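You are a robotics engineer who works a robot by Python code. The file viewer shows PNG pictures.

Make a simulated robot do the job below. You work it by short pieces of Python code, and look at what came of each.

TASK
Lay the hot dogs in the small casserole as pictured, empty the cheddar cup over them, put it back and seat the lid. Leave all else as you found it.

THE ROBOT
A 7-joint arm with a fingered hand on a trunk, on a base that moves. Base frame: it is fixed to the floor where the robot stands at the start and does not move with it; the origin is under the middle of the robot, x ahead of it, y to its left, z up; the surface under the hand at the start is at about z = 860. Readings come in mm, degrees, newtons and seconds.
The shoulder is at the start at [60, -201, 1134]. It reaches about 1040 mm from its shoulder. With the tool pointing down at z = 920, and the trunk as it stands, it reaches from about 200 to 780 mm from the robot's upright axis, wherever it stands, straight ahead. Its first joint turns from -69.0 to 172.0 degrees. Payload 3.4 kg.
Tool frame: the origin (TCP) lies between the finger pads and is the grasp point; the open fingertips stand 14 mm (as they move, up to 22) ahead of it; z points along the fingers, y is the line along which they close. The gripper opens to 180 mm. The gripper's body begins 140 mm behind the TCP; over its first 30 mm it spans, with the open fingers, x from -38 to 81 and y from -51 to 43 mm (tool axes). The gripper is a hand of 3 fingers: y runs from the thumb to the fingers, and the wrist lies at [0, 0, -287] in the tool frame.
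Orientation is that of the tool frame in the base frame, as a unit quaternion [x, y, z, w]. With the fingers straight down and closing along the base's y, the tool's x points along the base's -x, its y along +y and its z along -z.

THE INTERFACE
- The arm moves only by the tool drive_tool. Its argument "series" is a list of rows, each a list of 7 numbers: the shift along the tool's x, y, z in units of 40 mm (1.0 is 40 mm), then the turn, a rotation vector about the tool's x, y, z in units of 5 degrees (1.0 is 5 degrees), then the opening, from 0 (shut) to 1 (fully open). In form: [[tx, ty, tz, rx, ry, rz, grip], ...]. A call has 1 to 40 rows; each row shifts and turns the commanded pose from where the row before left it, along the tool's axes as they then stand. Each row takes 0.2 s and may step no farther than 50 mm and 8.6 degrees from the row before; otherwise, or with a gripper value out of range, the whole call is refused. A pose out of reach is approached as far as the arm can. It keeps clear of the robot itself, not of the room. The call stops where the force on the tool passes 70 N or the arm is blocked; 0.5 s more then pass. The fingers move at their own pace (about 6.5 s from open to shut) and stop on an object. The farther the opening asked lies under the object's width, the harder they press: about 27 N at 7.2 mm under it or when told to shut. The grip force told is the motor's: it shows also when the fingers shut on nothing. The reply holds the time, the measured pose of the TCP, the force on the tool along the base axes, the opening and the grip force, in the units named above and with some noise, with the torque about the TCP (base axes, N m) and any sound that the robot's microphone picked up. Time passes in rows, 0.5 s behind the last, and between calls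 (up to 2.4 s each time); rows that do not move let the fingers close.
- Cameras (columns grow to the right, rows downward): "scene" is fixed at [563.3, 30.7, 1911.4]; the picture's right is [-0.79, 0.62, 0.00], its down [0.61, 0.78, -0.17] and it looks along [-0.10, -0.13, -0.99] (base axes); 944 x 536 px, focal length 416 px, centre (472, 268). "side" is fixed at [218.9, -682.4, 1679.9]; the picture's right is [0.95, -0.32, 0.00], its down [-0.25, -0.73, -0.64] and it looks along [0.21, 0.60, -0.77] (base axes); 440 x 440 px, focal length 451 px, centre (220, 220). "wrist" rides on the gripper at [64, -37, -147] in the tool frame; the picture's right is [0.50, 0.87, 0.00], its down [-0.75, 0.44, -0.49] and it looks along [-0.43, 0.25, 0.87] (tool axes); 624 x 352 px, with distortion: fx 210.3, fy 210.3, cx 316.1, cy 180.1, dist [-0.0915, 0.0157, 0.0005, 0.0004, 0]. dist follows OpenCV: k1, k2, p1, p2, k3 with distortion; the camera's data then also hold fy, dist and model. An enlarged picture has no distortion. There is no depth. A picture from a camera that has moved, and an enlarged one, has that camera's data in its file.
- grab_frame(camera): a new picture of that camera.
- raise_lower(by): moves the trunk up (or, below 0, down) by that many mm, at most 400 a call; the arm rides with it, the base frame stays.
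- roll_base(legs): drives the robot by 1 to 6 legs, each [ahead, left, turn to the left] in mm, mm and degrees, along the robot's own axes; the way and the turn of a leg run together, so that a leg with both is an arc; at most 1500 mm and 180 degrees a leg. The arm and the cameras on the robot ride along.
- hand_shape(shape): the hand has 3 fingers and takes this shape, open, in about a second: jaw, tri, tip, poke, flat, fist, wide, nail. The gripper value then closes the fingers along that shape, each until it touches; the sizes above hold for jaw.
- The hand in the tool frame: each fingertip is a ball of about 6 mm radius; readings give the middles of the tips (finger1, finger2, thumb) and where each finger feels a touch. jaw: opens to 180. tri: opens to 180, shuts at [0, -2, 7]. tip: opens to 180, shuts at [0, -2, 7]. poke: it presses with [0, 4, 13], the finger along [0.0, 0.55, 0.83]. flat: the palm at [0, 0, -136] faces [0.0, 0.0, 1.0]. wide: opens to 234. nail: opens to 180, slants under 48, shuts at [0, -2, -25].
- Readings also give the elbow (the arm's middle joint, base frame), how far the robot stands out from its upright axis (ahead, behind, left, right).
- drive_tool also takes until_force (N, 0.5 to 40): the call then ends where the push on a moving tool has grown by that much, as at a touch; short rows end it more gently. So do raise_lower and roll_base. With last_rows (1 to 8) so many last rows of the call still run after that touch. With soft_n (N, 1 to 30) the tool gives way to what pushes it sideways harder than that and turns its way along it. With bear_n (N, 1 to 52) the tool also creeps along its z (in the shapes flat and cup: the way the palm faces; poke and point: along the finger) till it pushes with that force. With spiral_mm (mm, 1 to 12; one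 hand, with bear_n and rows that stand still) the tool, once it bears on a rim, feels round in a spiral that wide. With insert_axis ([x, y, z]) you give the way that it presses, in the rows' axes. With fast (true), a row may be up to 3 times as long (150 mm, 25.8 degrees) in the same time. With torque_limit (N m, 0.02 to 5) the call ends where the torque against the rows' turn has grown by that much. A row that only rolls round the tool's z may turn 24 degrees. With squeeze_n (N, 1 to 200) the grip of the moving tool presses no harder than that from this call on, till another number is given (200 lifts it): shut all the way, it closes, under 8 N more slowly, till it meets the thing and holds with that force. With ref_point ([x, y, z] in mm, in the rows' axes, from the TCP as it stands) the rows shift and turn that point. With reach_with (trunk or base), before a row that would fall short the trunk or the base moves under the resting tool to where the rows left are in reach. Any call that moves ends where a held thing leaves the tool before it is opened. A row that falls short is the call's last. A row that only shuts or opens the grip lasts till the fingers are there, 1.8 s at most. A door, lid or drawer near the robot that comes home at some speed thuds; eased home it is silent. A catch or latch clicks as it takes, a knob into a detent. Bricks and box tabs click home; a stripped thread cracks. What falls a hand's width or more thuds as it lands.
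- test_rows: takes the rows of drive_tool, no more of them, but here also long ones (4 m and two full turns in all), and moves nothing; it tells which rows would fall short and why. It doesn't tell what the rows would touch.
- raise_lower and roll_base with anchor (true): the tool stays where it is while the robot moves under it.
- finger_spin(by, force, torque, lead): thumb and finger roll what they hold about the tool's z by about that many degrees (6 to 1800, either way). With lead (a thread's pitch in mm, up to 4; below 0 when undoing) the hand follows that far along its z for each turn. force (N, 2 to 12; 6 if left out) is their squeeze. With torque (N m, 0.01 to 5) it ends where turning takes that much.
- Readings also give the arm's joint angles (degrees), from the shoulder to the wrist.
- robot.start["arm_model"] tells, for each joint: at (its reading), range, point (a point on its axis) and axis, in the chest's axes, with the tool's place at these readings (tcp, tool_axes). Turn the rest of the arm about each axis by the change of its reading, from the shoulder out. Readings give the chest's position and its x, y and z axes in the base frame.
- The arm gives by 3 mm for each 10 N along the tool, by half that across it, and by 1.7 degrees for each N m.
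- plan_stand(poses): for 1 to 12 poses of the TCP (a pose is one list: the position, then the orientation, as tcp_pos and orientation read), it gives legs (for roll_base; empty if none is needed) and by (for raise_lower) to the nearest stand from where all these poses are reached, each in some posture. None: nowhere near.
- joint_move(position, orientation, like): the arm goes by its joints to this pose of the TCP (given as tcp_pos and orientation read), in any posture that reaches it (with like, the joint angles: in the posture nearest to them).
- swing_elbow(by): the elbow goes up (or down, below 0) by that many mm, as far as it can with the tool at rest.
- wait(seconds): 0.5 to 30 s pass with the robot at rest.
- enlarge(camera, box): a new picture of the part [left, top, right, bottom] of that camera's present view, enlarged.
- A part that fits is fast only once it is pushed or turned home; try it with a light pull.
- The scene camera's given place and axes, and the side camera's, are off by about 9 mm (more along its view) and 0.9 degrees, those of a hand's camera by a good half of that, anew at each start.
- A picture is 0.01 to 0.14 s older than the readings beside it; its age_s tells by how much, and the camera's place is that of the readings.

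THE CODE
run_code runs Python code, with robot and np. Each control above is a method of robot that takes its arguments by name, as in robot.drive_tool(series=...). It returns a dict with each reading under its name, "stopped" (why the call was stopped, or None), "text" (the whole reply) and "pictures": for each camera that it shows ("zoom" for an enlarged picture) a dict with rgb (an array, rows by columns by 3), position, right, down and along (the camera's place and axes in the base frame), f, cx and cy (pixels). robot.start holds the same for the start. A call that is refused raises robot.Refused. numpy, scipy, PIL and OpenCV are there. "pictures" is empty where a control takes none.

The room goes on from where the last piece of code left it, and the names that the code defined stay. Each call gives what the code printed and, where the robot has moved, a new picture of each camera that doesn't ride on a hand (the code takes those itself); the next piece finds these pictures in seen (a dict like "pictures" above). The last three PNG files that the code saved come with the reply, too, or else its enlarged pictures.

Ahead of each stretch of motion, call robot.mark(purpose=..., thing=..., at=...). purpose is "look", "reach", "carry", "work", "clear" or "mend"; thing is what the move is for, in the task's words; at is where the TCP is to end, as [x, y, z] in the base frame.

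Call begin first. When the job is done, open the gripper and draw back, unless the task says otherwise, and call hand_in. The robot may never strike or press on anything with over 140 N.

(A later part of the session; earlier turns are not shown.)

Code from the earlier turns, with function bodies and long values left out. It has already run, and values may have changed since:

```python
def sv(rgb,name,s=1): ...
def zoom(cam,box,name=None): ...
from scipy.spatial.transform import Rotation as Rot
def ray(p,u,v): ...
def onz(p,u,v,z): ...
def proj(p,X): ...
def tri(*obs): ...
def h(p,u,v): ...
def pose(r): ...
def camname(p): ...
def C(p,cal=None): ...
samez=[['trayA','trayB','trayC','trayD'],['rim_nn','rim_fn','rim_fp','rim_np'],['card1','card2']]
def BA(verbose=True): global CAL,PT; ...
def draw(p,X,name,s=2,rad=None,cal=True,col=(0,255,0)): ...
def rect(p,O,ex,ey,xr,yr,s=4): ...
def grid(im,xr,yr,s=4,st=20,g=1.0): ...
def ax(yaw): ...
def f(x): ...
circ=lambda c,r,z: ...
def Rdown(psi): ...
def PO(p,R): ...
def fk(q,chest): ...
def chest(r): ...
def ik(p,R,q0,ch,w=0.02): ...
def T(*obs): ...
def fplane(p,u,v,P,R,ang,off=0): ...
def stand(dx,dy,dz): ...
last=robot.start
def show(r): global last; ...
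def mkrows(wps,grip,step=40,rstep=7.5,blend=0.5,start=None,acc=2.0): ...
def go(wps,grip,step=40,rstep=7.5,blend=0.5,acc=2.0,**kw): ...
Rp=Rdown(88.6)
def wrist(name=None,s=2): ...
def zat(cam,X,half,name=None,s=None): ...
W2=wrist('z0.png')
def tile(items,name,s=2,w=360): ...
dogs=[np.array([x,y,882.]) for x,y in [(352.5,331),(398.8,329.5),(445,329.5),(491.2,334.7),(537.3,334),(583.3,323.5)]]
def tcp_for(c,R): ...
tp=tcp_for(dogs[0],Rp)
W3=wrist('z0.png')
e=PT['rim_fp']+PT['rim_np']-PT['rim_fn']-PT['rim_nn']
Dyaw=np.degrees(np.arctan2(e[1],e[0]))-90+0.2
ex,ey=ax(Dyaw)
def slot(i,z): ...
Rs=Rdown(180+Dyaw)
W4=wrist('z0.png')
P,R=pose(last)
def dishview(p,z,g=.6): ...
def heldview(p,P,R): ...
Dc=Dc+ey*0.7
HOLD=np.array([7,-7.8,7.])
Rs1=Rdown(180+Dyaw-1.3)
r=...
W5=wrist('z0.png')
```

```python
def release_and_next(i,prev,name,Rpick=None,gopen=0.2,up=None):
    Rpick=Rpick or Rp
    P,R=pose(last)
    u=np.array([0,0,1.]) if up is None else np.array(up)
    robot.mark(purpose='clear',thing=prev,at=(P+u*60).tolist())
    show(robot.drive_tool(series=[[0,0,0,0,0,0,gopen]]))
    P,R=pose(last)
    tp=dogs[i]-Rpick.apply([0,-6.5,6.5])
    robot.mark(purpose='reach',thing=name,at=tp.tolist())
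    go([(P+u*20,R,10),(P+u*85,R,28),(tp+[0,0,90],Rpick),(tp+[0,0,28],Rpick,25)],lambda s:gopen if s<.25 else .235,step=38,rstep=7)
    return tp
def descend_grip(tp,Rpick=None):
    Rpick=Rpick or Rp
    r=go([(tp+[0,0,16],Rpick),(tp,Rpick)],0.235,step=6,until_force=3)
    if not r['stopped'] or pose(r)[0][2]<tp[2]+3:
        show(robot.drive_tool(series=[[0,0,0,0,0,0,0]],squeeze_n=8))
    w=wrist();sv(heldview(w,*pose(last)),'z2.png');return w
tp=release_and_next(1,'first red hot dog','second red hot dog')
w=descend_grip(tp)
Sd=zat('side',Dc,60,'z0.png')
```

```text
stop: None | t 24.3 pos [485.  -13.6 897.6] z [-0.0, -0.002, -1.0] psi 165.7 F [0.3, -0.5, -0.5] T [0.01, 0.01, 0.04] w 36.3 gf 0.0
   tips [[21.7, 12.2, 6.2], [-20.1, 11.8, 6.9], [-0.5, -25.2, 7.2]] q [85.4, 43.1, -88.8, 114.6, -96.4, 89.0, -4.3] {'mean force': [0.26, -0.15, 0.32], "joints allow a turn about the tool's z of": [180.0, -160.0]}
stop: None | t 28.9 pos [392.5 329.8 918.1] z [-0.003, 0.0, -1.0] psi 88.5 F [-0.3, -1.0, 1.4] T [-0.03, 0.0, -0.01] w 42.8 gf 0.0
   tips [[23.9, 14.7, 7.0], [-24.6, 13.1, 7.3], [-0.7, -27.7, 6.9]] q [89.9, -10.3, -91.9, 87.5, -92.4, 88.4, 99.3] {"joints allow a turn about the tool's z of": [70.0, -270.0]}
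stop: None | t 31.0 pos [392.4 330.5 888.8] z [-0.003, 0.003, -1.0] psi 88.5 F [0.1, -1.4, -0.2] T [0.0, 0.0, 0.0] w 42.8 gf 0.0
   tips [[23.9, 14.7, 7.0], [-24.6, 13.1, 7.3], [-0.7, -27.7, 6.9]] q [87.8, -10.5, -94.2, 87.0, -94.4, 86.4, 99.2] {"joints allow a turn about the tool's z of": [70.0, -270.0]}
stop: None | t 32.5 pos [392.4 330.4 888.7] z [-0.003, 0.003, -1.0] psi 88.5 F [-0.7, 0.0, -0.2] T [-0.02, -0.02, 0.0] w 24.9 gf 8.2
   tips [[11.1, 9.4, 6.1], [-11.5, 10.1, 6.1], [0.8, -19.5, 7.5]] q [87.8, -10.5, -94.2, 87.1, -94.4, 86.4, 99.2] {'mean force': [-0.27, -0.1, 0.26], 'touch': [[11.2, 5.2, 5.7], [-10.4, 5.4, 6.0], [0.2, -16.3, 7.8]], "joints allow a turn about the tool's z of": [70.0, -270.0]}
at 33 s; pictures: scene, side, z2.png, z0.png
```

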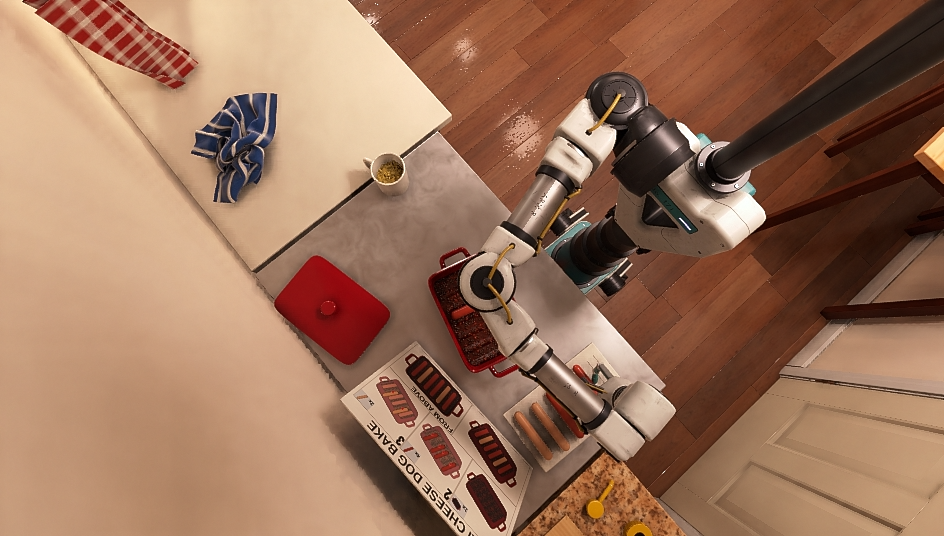

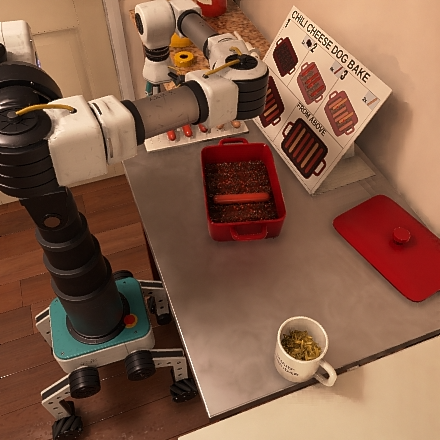

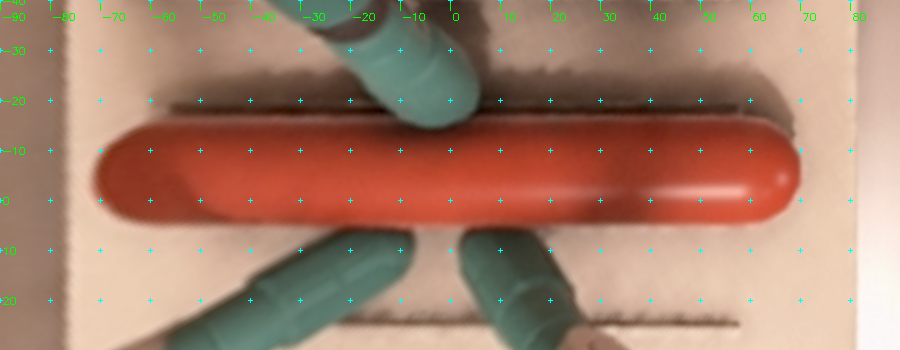

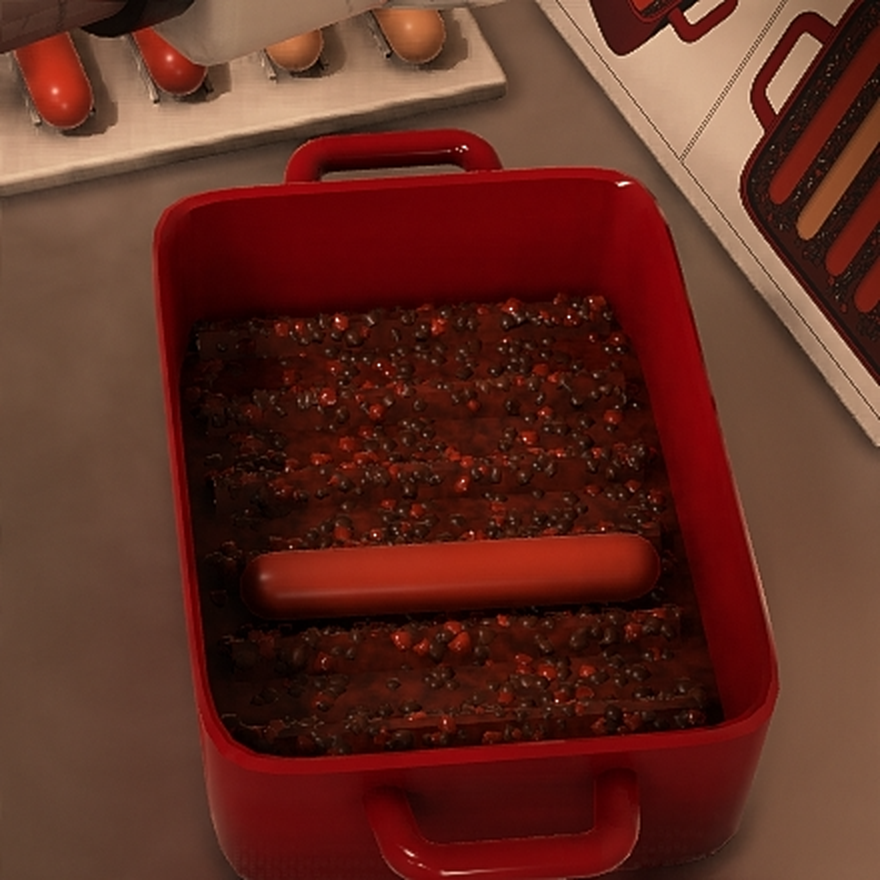

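```python
def carry(i,name,lean=0,dyaw=0):
    Rs=Rot.from_rotvec(-ex*np.radians(lean))*Rdown(180+Dyaw+dyaw)
    P,R=pose(last)
    robot.mark(purpose='carry',thing=name,at=tcp_for(slot(i,891),Rs).tolist())
    go([(P+[0,0,25],R,12),(P+[0,0,90],R,25),(tcp_for(slot(i,985),Rs),Rs),(tcp_for(slot(i,945),Rs),Rs,20)],0,step=34,rstep=6.5)
    return Rs
def lower(i,Rs,off=0):
    o=ey*off
    r=go([(tcp_for(slot(i,932)+o,Rs),Rs),(tcp_for(slot(i,899)+o,Rs),Rs),(tcp_for(slot(i,888)+o,Rs),Rs,2.5)],0,step=7,until_force=2.5)
    w=wrist('z0.png');P,R=pose(last);c=P+R.apply(HOLD);print('dog at',(c-Dc)@ey,(c-Dc)@ex,c[2]);sv(dishview(w,c[2]),'z1.png')
HOLD=np.array([0.7,-5.7,7.])
Rs=carry(0,'second red hot dog',lean=11,dyaw=-0.3)
lower(0,Rs,off=1)
```

```text
stop: None | t 37.3 pos [474.  -85.5 955.4] z [-0.043, -0.187, -0.981] psi 166.1 F [0.2, 0.3, -0.2] T [-0.01, 0.02, -0.01] w 25.2 gf 8.2
   tips [[11.2, 9.1, 4.6], [-10.9, 9.2, 4.3], [0.8, -19.5, 7.5]] q [94.3, 46.0, -91.4, 115.6, -90.6, 100.6, -6.7] {'touch': [[11.7, 5.5, 6.2], [-10.1, 5.5, 5.6], [0.1, -15.5, 7.2]], "joints allow a turn about the tool's z of": [180.0, -160.0]}
stop: stopped in row 13: the force on the tool changed by as much as was asked; the commanded pose now lies on the row's line, as far along as the tool got | t 40.8 pos [476.4 -83.4 899.2] z [-0.041, -0.188, -0.981] psi 167.1 F [-0.4, 0.5, 0.1] T [0.01, 0.03, -0.02] w 25.2 gf 8.0
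   tips [[10.0, 10.0, 4.5], [-9.8, 10.0, 4.6], [-0.3, -18.9, 6.9]] q [90.2, 45.2, -94.9, 114.5, -95.9, 95.9, -7.6] {'touch': [[10.0, 5.9, 6.2], [-9.8, 5.6, 6.0], [-0.2, -16.5, 6.9]], "joints allow a turn about the tool's z of": [180.0, -160.0], 'stopped in row 13': "the force on the tool changed by as much as was asked; the commanded pose now lies on the row's line, as far along as the tool got"}
dog at -90.90078125535793 0.8427295442039858 891.236482893175
at 41 s; pictures: scene, side, z0.png, z1.png
```

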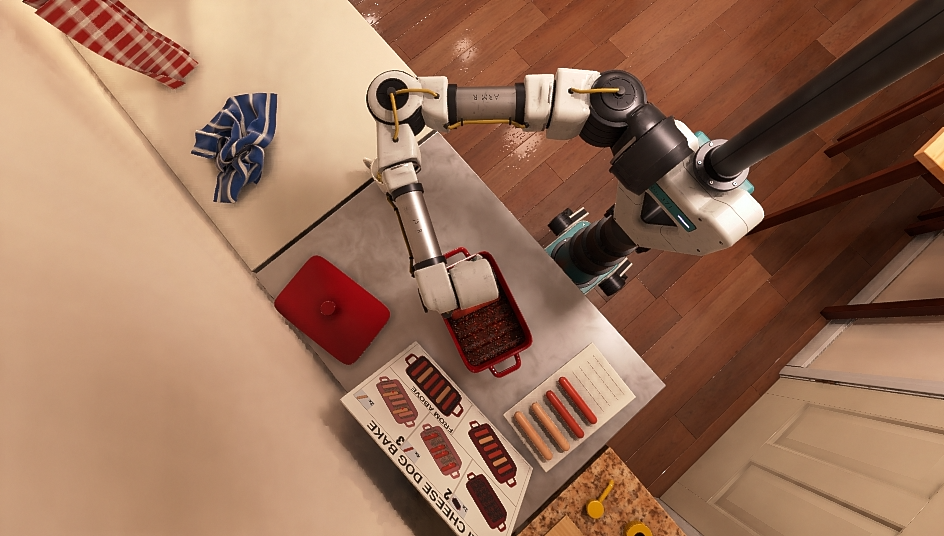

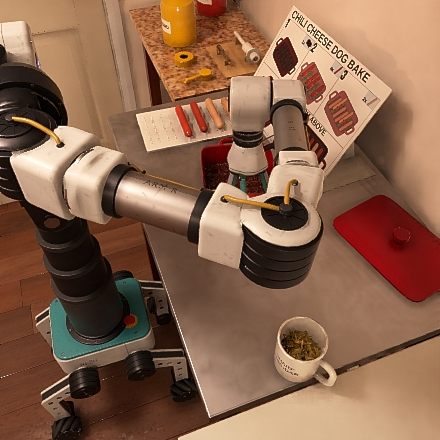

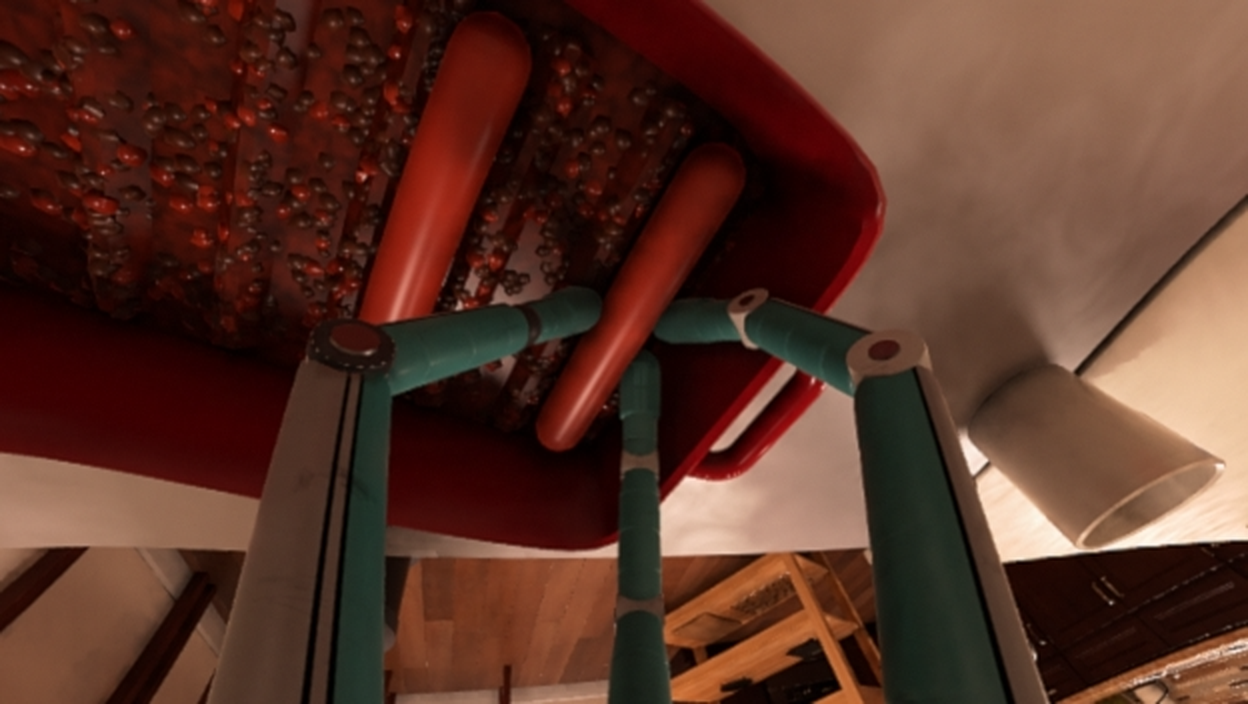

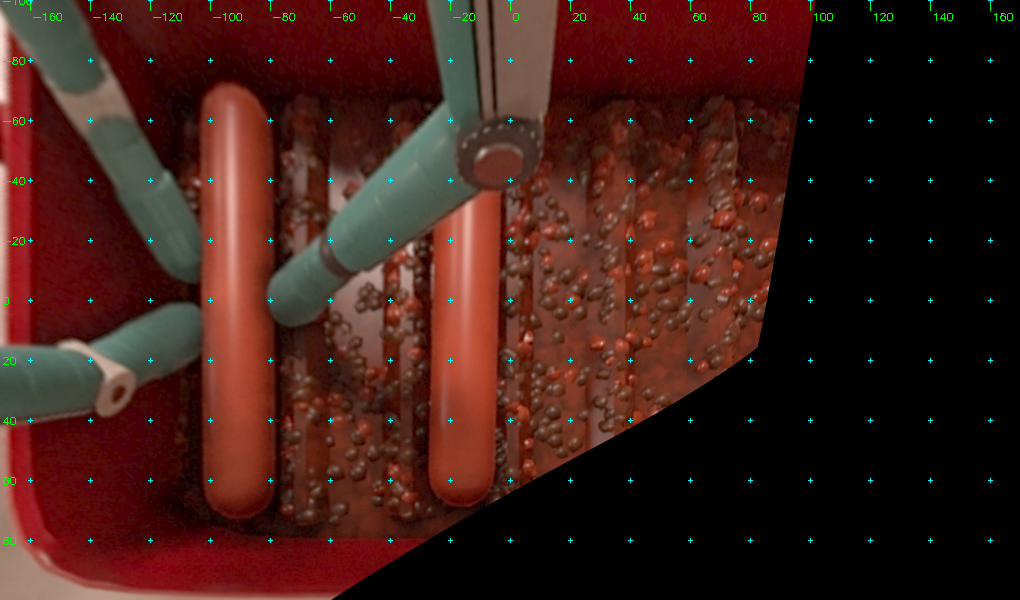

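```python
tp=release_and_next(2,'second red hot dog','third red hot dog',gopen=0.185)
w=descend_grip(tp)
Sd=zat('side',Dc,60,'z0.png')
```

```text
stop: None | t 42.2 pos [476.8 -84.  899.6] z [-0.041, -0.188, -0.981] psi 167.1 F [-0.1, -3.3, 1.8] T [-0.01, 0.03, 0.01] w 33.0 gf 0.0
   tips [[20.2, 12.1, 9.0], [-21.4, 12.4, 7.2], [-0.6, -21.2, 7.4]] q [90.3, 45.3, -94.9, 114.6, -95.9, 96.0, -7.5] {'mean force': [-0.22, -2.23, 1.77], 'touch': [None, None, [-3.7, -23.4, 13.0]], "joints allow a turn about the tool's z of": [180.0, -160.0]}
stop: None | t 46.8 pos [439.7 331.1 917.2] z [0.004, -0.001, -1.0] psi 88.7 F [0.1, 0.4, 0.1] T [0.01, 0.01, 0.0] w 41.1 gf 0.1
   tips [[23.9, 13.8, 8.0], [-23.4, 13.7, 7.0], [0.1, -26.7, 8.3]] q [92.9, -9.4, -94.5, 81.7, -89.3, 85.7, 92.4] {"joints allow a turn about the tool's z of": [80.0, -260.0]}
stop: None | t 48.7 pos [436.5 329.  888.8] z [-0.004, 0.004, -1.0] psi 88.2 F [-0.2, -0.5, 0.3] T [0.0, 0.02, -0.02] w 41.1 gf 0.0
   tips [[23.9, 13.8, 8.0], [-23.4, 13.7, 7.0], [0.1, -26.7, 8.3]] q [90.4, -9.2, -96.4, 81.6, -91.1, 83.4, 92.7] {"joints allow a turn about the tool's z of": [80.0, -260.0]}
stop: None | t 51.7 pos [436.8 329.  888.9] z [-0.003, 0.006, -1.0] psi 88.1 F [-0.3, 0.7, 0.1] T [0.0, 0.0, -0.07] w 23.6 gf 7.8
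   tips [[10.3, 6.7, 4.1], [-2.5, 7.3, 5.8], [-0.1, -22.1, 7.2]] q [90.4, -9.2, -96.4, 81.6, -91.1, 83.4, 92.8] {'mean force': [-0.3, 0.27, 0.1], 'touch': [[8.7, 2.1, 3.8], [-3.2, 3.2, 5.6], [0.0, -17.8, 5.9]], "joints allow a turn about the tool's z of": [80.0, -260.0]}
at 52 s; pictures: scene, side, z2.png, z0.png
```

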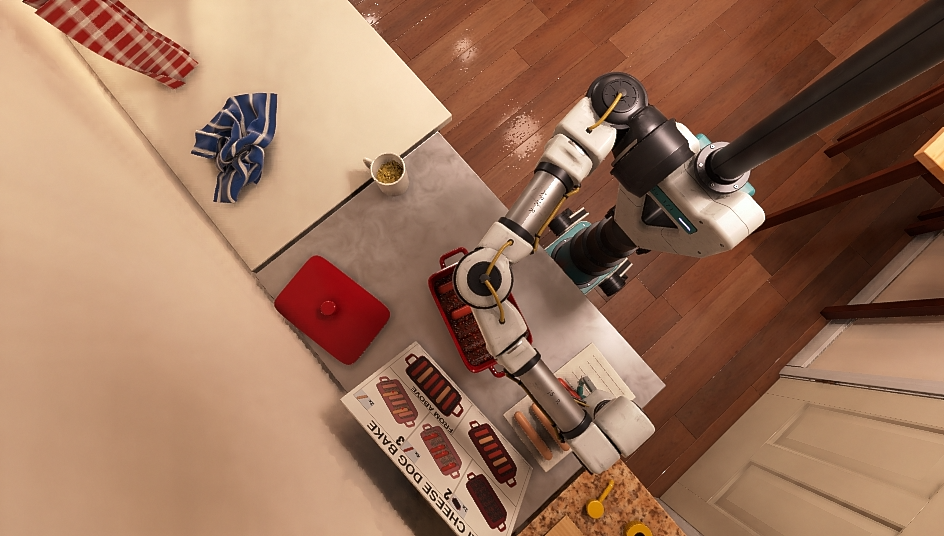

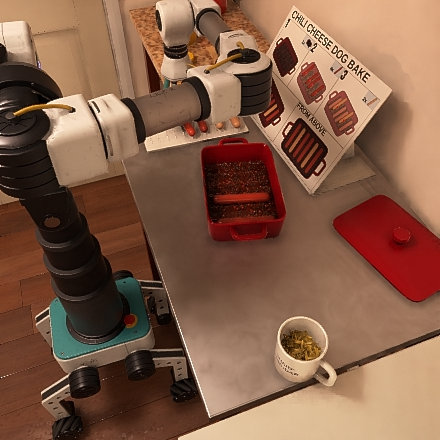

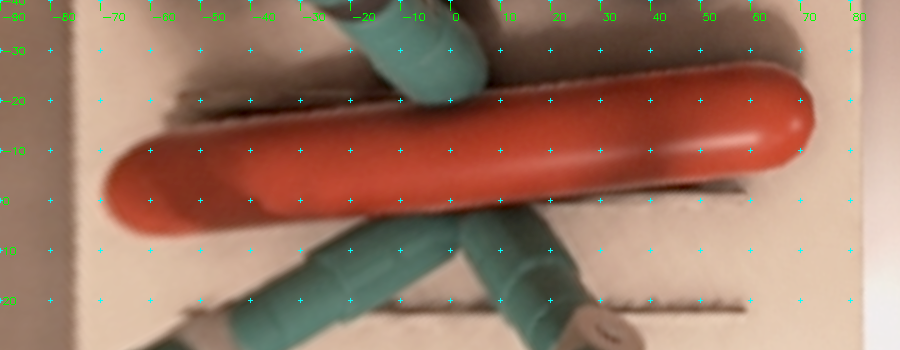

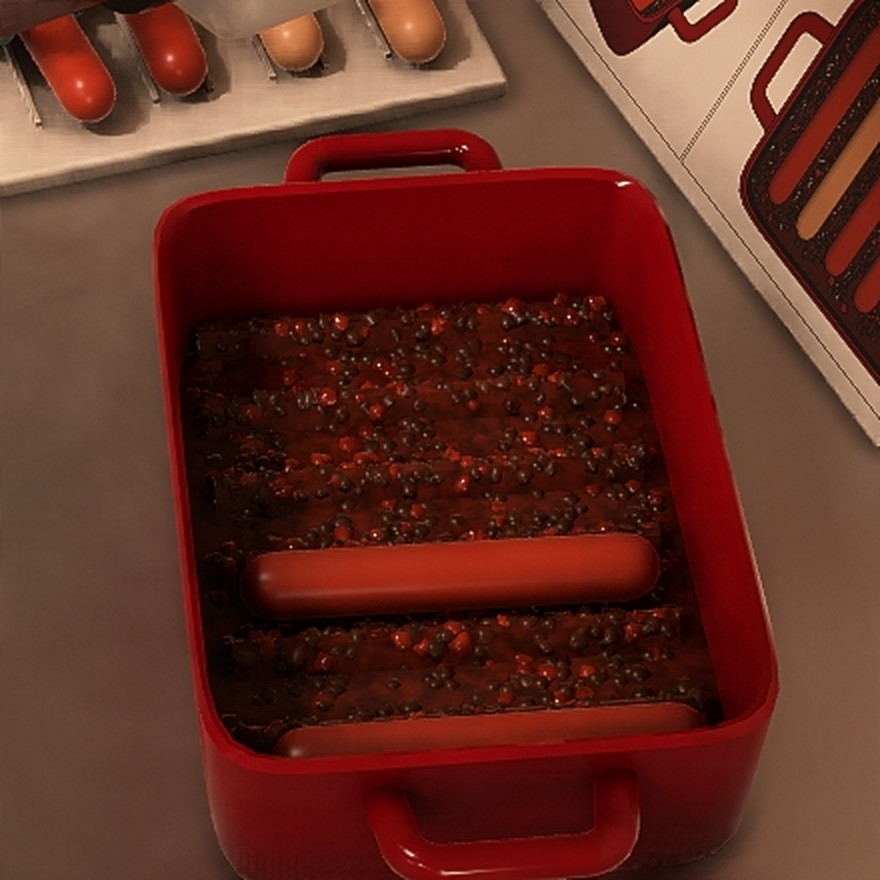

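```python
t=robot.test_rows(series=[[0,0,0,0,0,0,0]]);print({k:v for k,v in t.items() if k!='pictures'})
t=robot.test_rows(series=[[50,0,0,0,0,0,0]]);print(t['text'])
HOLD=np.array([2.5,-10,7.])
Rs=carry(3,'third red hot dog',lean=0,dyaw=-6.5)
w=wrist('z0.png');sv(heldview(w,*pose(last)),'z2.png')
```

```text
{'stopped': None, 'text': 'every row is in reach\nfingertips at the last pose, as now bent (base frame): [[430.0, 319.0, 884.0], [431.0, 331.0, 882.0], [460.0, 329.0, 881.0]]', 'every row is in reach': '', 'fingertips at the last pose, as now bent (base frame)': [[430.0, 319.0, 884.0], [431.0, 331.0, 882.0], [460.0, 329.0, 881.0]]}
Traceback (most recent call last):
  File "code22", line 3, in <module>
    t=robot.test_rows(series=[[50,0,0,0,0,0,0]]);print(t['text'])
Refused: 50 is not a number from -37.5 to 37.5
at 52 s; pictures: scene, side
```

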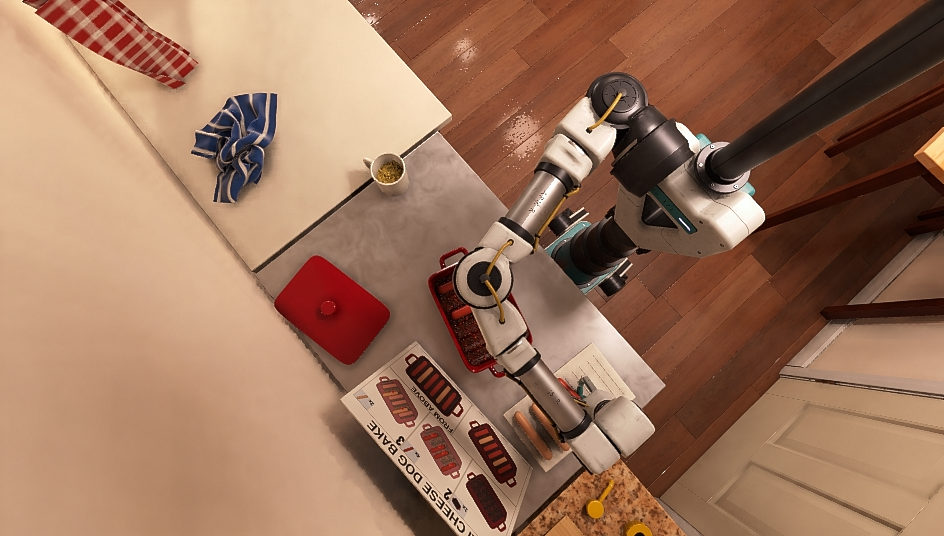

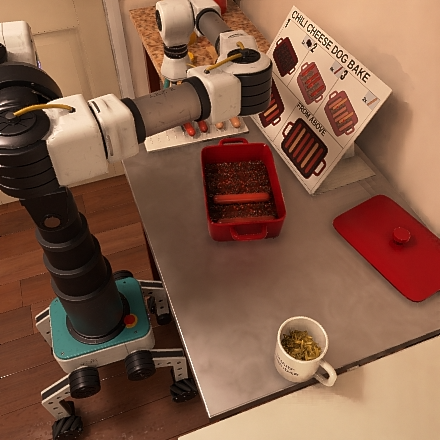

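```python
KEY='fingertips at the last pose, as now bent (base frame)'
def cmdpose():
    f=lambda row:np.array(robot.test_rows(series=[row+[0,0,0,0]])[KEY]).mean(0)
    o=f([0,0,0]);M=np.stack([f([37.5,0,0])-o,f([0,37.5,0])-o,o-f([0,0,-37.5])],1)/1500
    R=Rot.from_matrix(M);return o-R.apply(np.mean(last['fingertips'],0)),R,np.linalg.norm(M,axis=0)
import time;t0=time.time()
try:
    Pc,Rc,n=cmdpose();P,R=pose(last);print(Pc,P,np.round(n,3).tolist(),np.round(np.degrees((Rc*R.inv()).as_rotvec()),2).tolist(),time.time()-t0)
except Exception as e_: print('err',e_)
HOLD=np.array([2.5,-10,7.])
Rs=carry(3,'third red hot dog',lean=0,dyaw=-6.5)
w=wrist('z0.png');sv(heldview(w,*pose(last)),'z2.png')
```

```text
[437.7 329.  888. ] [436.8 329.  888.9] [1.0, 1.0, 1.0] [-0.2, -0.02, 0.28] 2.9875741004943848
stop: None | t 56.3 pos [498.9  16.4 951.1] z [-0.002, -0.002, -1.0] psi 160.8 F [-1.1, 0.3, -0.3] T [0.0, -0.01, -0.03] w 22.8 gf 8.2
   tips [[11.8, 5.7, 4.2], [-1.9, 5.9, 6.8], [-0.6, -22.5, 6.8]] q [92.7, 37.7, -89.3, 110.8, -89.6, 91.0, 2.3] {'touch': [[11.1, 0.7, 4.6], [-2.9, 1.0, 7.4], [1.1, -19.3, 6.1]], "joints allow a turn about the tool's z of": [170.0, -170.0]}
at 56 s; pictures: scene, side, z0.png, z2.png
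```

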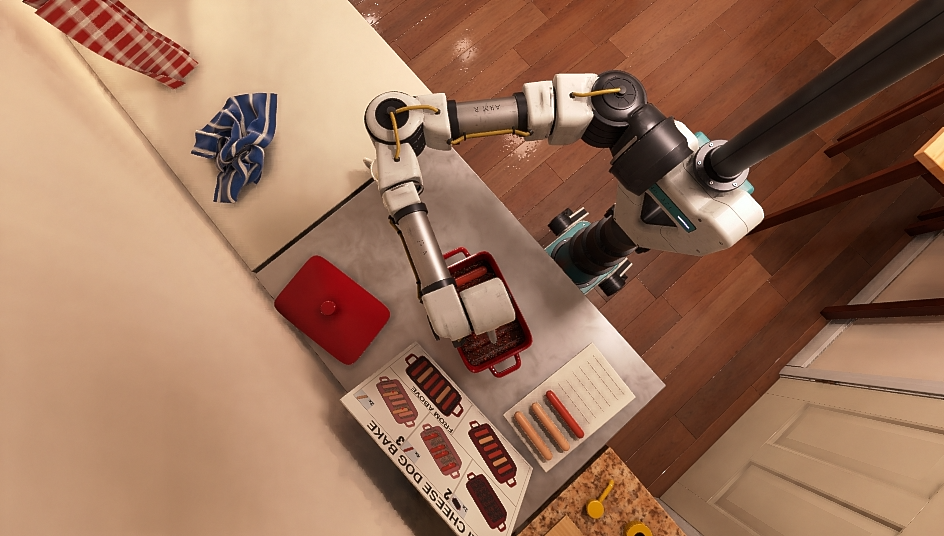

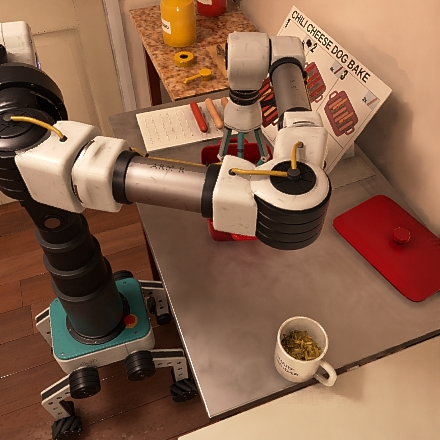

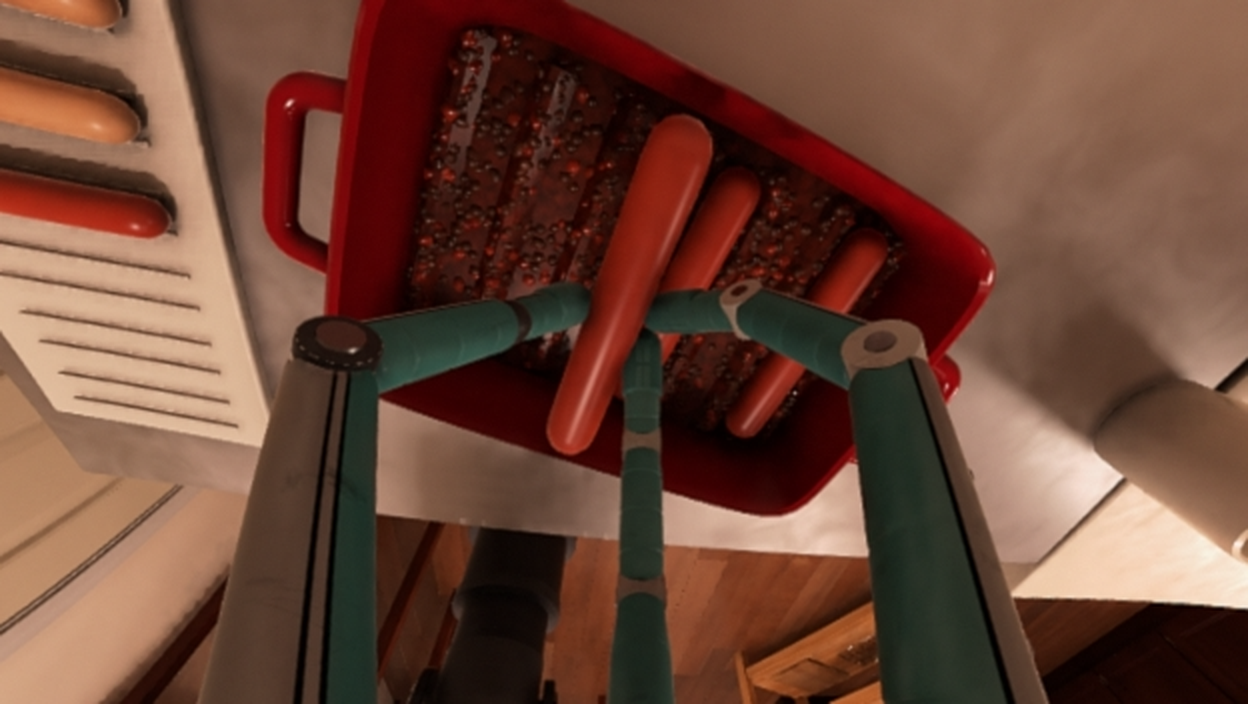

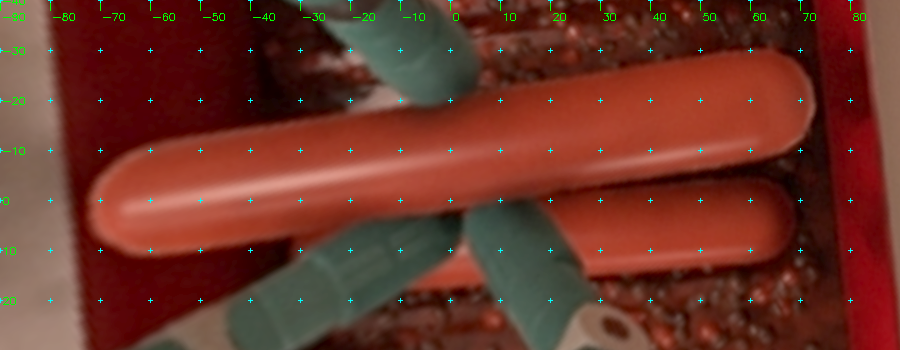

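```python
def go(wps,grip,step=40,rstep=7.5,blend=0.5,acc=2.0,**kw):
    rows=mkrows(wps,grip,step,rstep,blend,acc=acc,start=cmdpose()[:2])
    assert len(rows)<=40,len(rows)
    return show(robot.drive_tool(series=rows,**kw))
HOLD=np.array([4,-10.5,3.])
Rs=Rdown(180+Dyaw-9.3)
lower(3,Rs,off=0.5)
```

```text
stop: stopped in row 14: the force on the tool changed by as much as was asked; the commanded pose now lies on the row's line, as far along as the tool got | t 59.9 pos [494.2  19.9 896.6] z [-0.0, -0.002, -1.0] psi 157.7 F [-0.6, 0.6, 1.0] T [-0.01, 0.0, 0.0] w 23.5 gf 7.6
   tips [[12.3, 3.3, 5.7], [-1.6, 6.2, 6.7], [-0.6, -22.5, 6.8]] q [87.9, 37.5, -91.9, 111.1, -95.3, 87.2, 6.0] {'touch': [[10.6, -0.3, 5.4], [-1.9, 2.9, 6.5], [0.8, -18.9, 6.7]], "joints allow a turn about the tool's z of": [170.0, -170.0], 'stopped in row 14': "the force on the tool changed by as much as was asked; the commanded pose now lies on the row's line, as far along as the tool got"}
dog at 19.21675141564352 -0.3754540541915818 893.580941586277
at 60 s; pictures: scene, side, z0.png, z1.png
```

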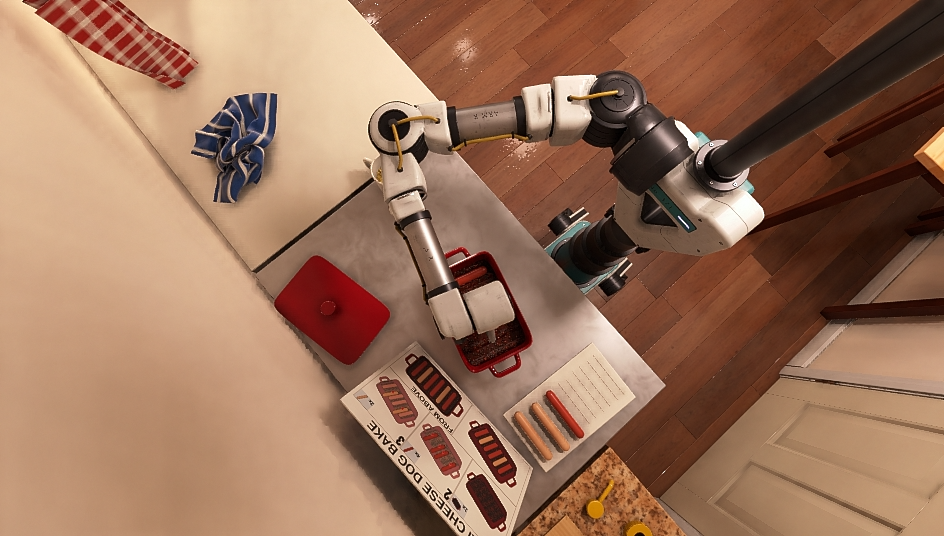

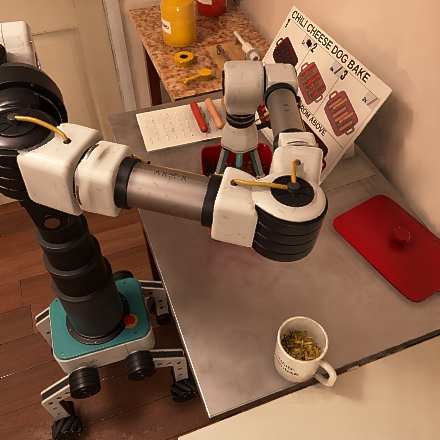

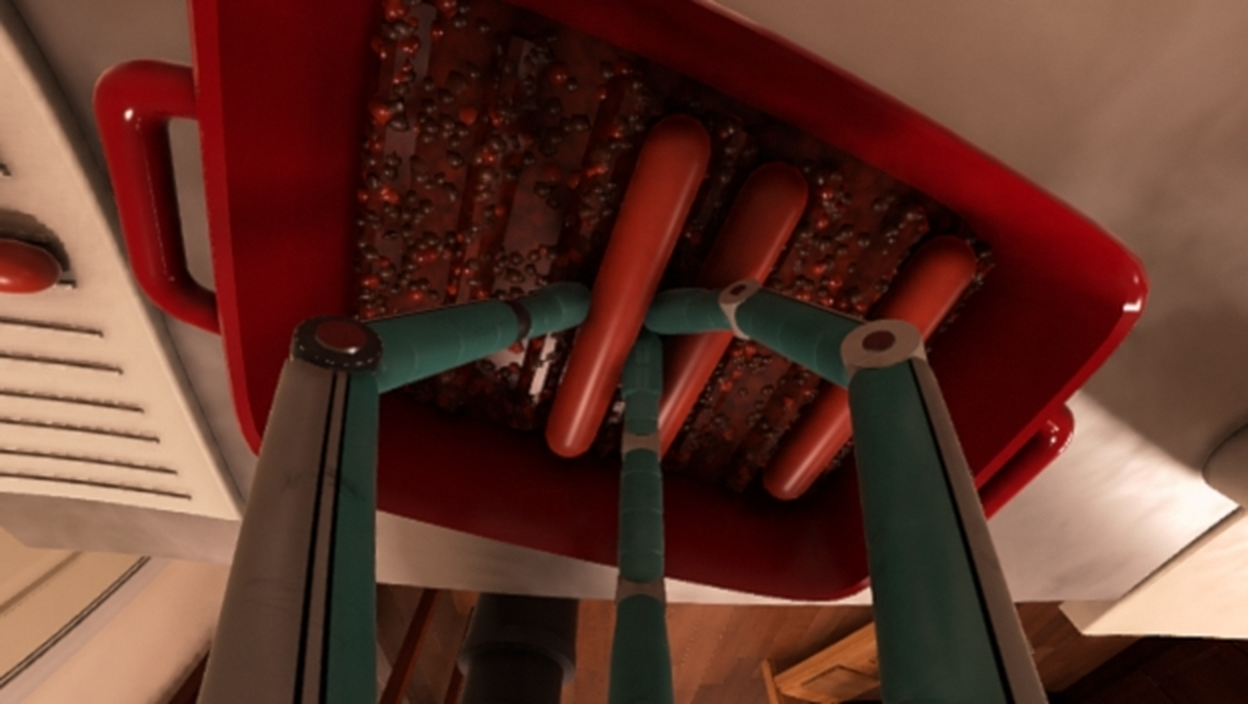

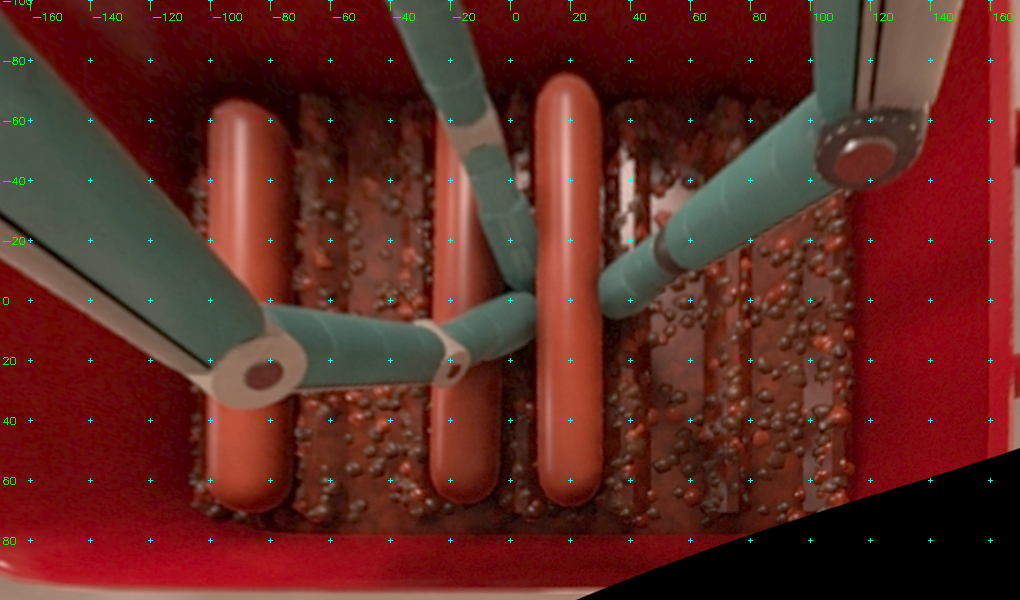

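```python
def release(prev,gopen=0.19,dy=0,dz=-1):
    P,R=pose(last)
    robot.mark(purpose='clear',thing=prev,at=(P+[0,0,60]).tolist())
    show(robot.drive_tool(series=[[0,dy/120,dz/120,0,0,0,gopen]]*3+[[0,0,0,0,0,0,gopen]]))
def to_next(i,name,gopen=0.19,up=None):
    P,R=pose(last);u=np.array([0,0,1.]) if up is None else np.array(up)
    tp=dogs[i]-Rp.apply([0,-6.2,6.7])
    robot.mark(purpose='reach',thing=name,at=tp.tolist())
    go([(P+u*20,R,10),(P+u*85,R,28),(tp+[0,0,90],Rp),(tp+[0,0,26],Rp,25)],lambda s:gopen if s<.25 else .235,step=38,rstep=7)
    return tp
release('third red hot dog',dy=-3)
tp=to_next(3,'fourth red hot dog')
w=descend_grip(tp)
Sd=zat('side',Dc,60,'z0.png')
```

```text
stop: None | t 61.3 pos [495.2  22.  895.9] z [-0.0, -0.002, -1.0] psi 157.7 F [0.5, 0.8, 0.5] T [0.03, -0.02, 0.0] w 31.4 gf 0.1
   tips [[16.5, 7.9, 6.7], [-6.5, 9.5, 6.9], [-0.1, -26.4, 7.4]] q [87.9, 37.0, -91.8, 110.7, -95.3, 87.3, 6.1] {'touch': [None, None, [2.6, -24.8, 11.8]], "joints allow a turn about the tool's z of": [170.0, -170.0]}
stop: None | t 65.6 pos [483.9 337.1 915.2] z [0.0, 0.006, -1.0] psi 88.9 F [0.5, 0.0, 0.7] T [-0.03, -0.03, -0.02] w 42.1 gf 0.1
   tips [[24.5, 13.6, 6.9], [-24.2, 14.1, 7.5], [0.1, -27.4, 7.0]] q [90.6, -9.7, -92.8, 73.6, -91.0, 86.8, 84.5] {"joints allow a turn about the tool's z of": [80.0, -250.0]}
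stop: None | t 67.4 pos [484.7 335.9 889.3] z [-0.003, 0.006, -1.0] psi 88.9 F [0.6, -0.3, -0.5] T [-0.02, 0.0, -0.03] w 42.1 gf 0.2
   tips [[24.5, 13.6, 6.9], [-24.2, 14.1, 7.5], [0.1, -27.4, 7.0]] q [88.7, -9.8, -94.4, 73.1, -92.4, 85.0, 84.2] {"joints allow a turn about the tool's z of": [90.0, -250.0]}
stop: None | t 69.0 pos [484.9 335.8 889. ] z [-0.001, 0.004, -1.0] psi 88.8 F [0.2, 0.2, 0.1] T [-0.05, 0.01, 0.01] w 24.5 gf 8.1
   tips [[10.1, 9.4, 6.1], [-10.2, 9.4, 5.4], [1.0, -21.3, 6.8]] q [88.7, -9.7, -94.4, 73.1, -92.4, 85.0, 84.2] {'mean force': [-0.17, -0.12, 0.02], 'touch': [[9.7, 3.8, 7.5], [-10.2, 3.7, 6.9], [0.1, -17.0, 7.0]], "joints allow a turn about the tool's z of": [90.0, -250.0]}
at 69 s; pictures: scene, side, z2.png, z0.png
```

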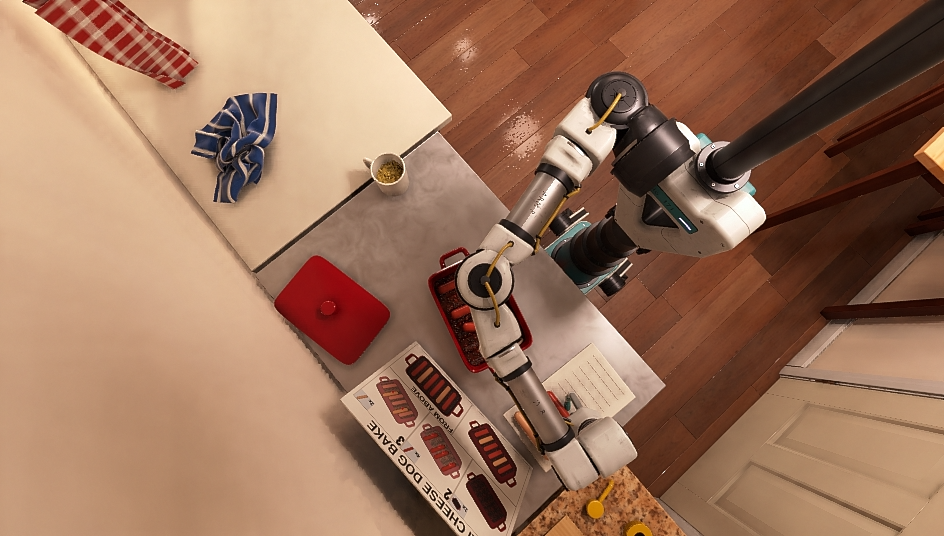

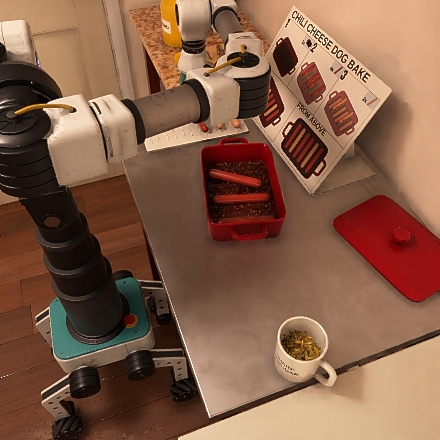

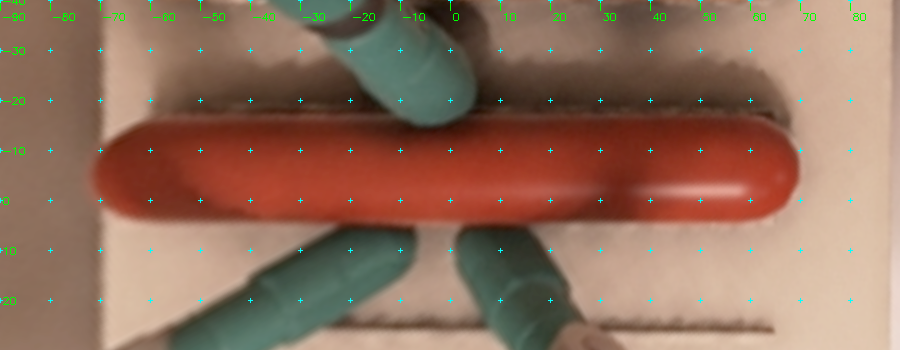

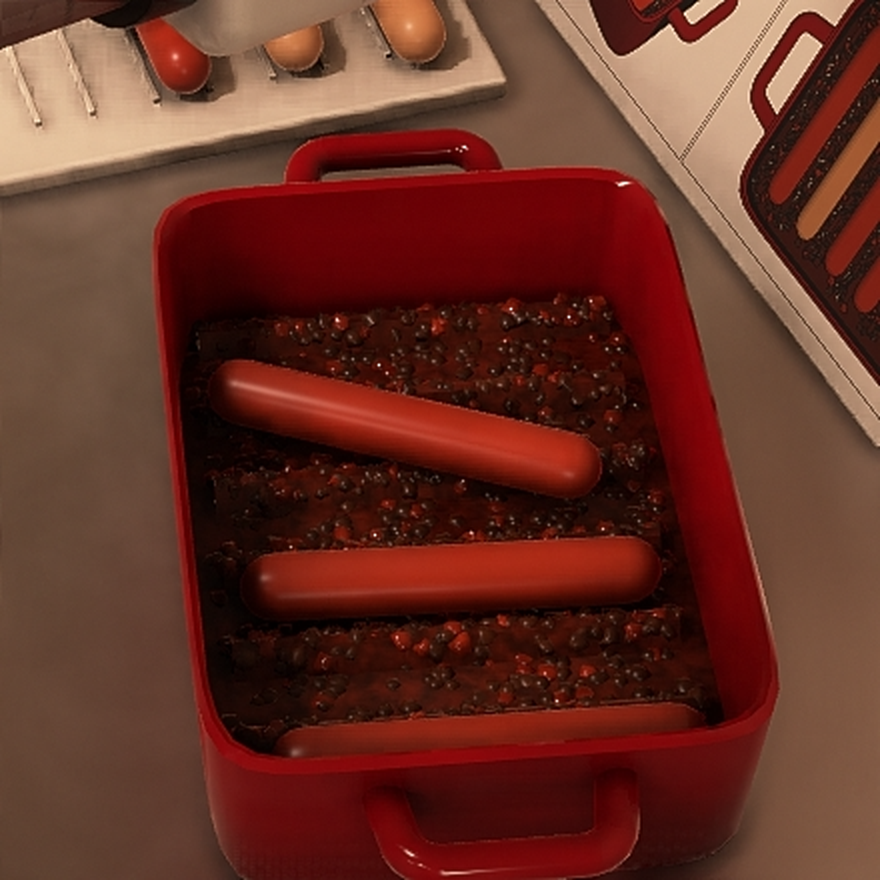

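```python
Zx=zat('scene',Dc,70)
sv(np.vstack([dishview(Sd,894),dishview(Zx,894)]),'z0.png')
```

```text
at 69 s; pictures: z0.png
```

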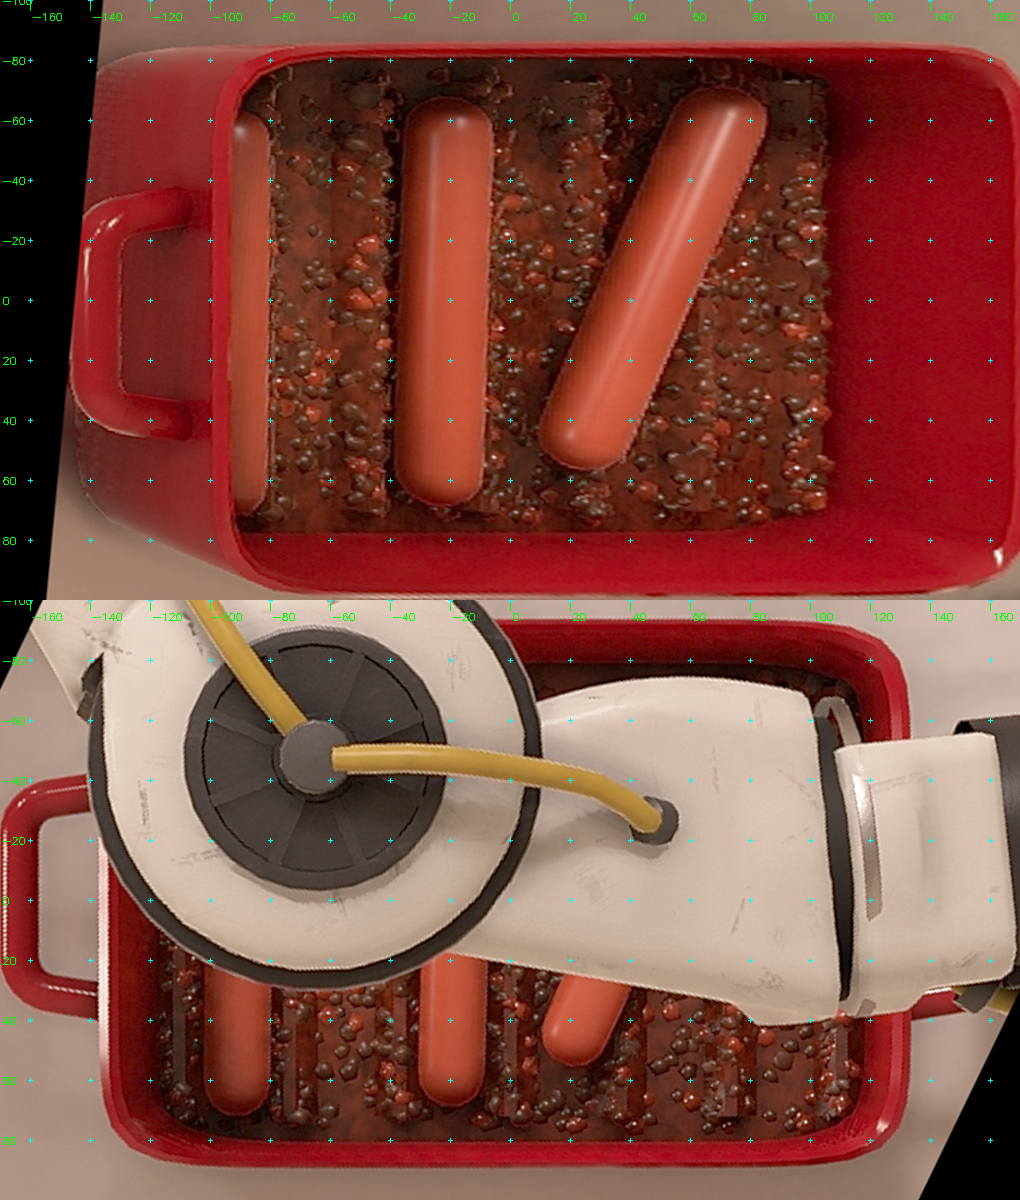

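```python
HOLD=np.array([0.3,-6.2,7.])
Rs=carry(5,'fourth red hot dog',lean=-21,dyaw=0)
lower(5,Rs,off=0)
```

```text
stop: None | t 73.9 pos [517.1  92.1 948.1] z [0.084, 0.348, -0.934] psi 166.7 F [0.0, -0.5, 0.0] T [0.02, 0.02, -0.02] w 24.4 gf 8.2
   tips [[9.1, 8.3, 6.4], [-8.2, 9.0, 5.9], [1.0, -21.3, 6.8]] q [85.7, 42.1, -84.7, 113.3, -92.2, 72.0, -6.2] {'touch': [[8.8, 4.1, 6.1], [-8.9, 3.5, 6.6], [0.0, -16.9, 6.4]], "joints allow a turn about the tool's z of": [180.0, -160.0]}
stop: stopped in row 12: the force on the tool changed by as much as was asked; the commanded pose now lies on the row's line, as far along as the tool got | t 77.2 pos [516.7  91.2 898. ] z [0.084, 0.348, -0.934] psi 166.7 F [0.6, 0.9, -0.2] T [0.0, 0.01, -0.02] w 24.6 gf 8.1
   tips [[9.8, 7.4, 4.8], [-7.0, 7.8, 6.6], [1.0, -21.3, 6.8]] q [81.1, 42.0, -86.8, 112.4, -97.2, 68.4, -6.9] {'touch': [[9.3, 4.2, 6.4], [-9.7, 4.4, 7.1], [-0.6, -17.1, 7.3]], "joints allow a turn about the tool's z of": [180.0, -160.0], 'stopped in row 12': "the force on the tool changed by as much as was asked; the commanded pose now lies on the row's line, as far along as the tool got"}
dog at 92.33355148357613 0.05688332304232413 893.6877544290896
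at 77 s; pictures: scene, side, z0.png, z1.png
```

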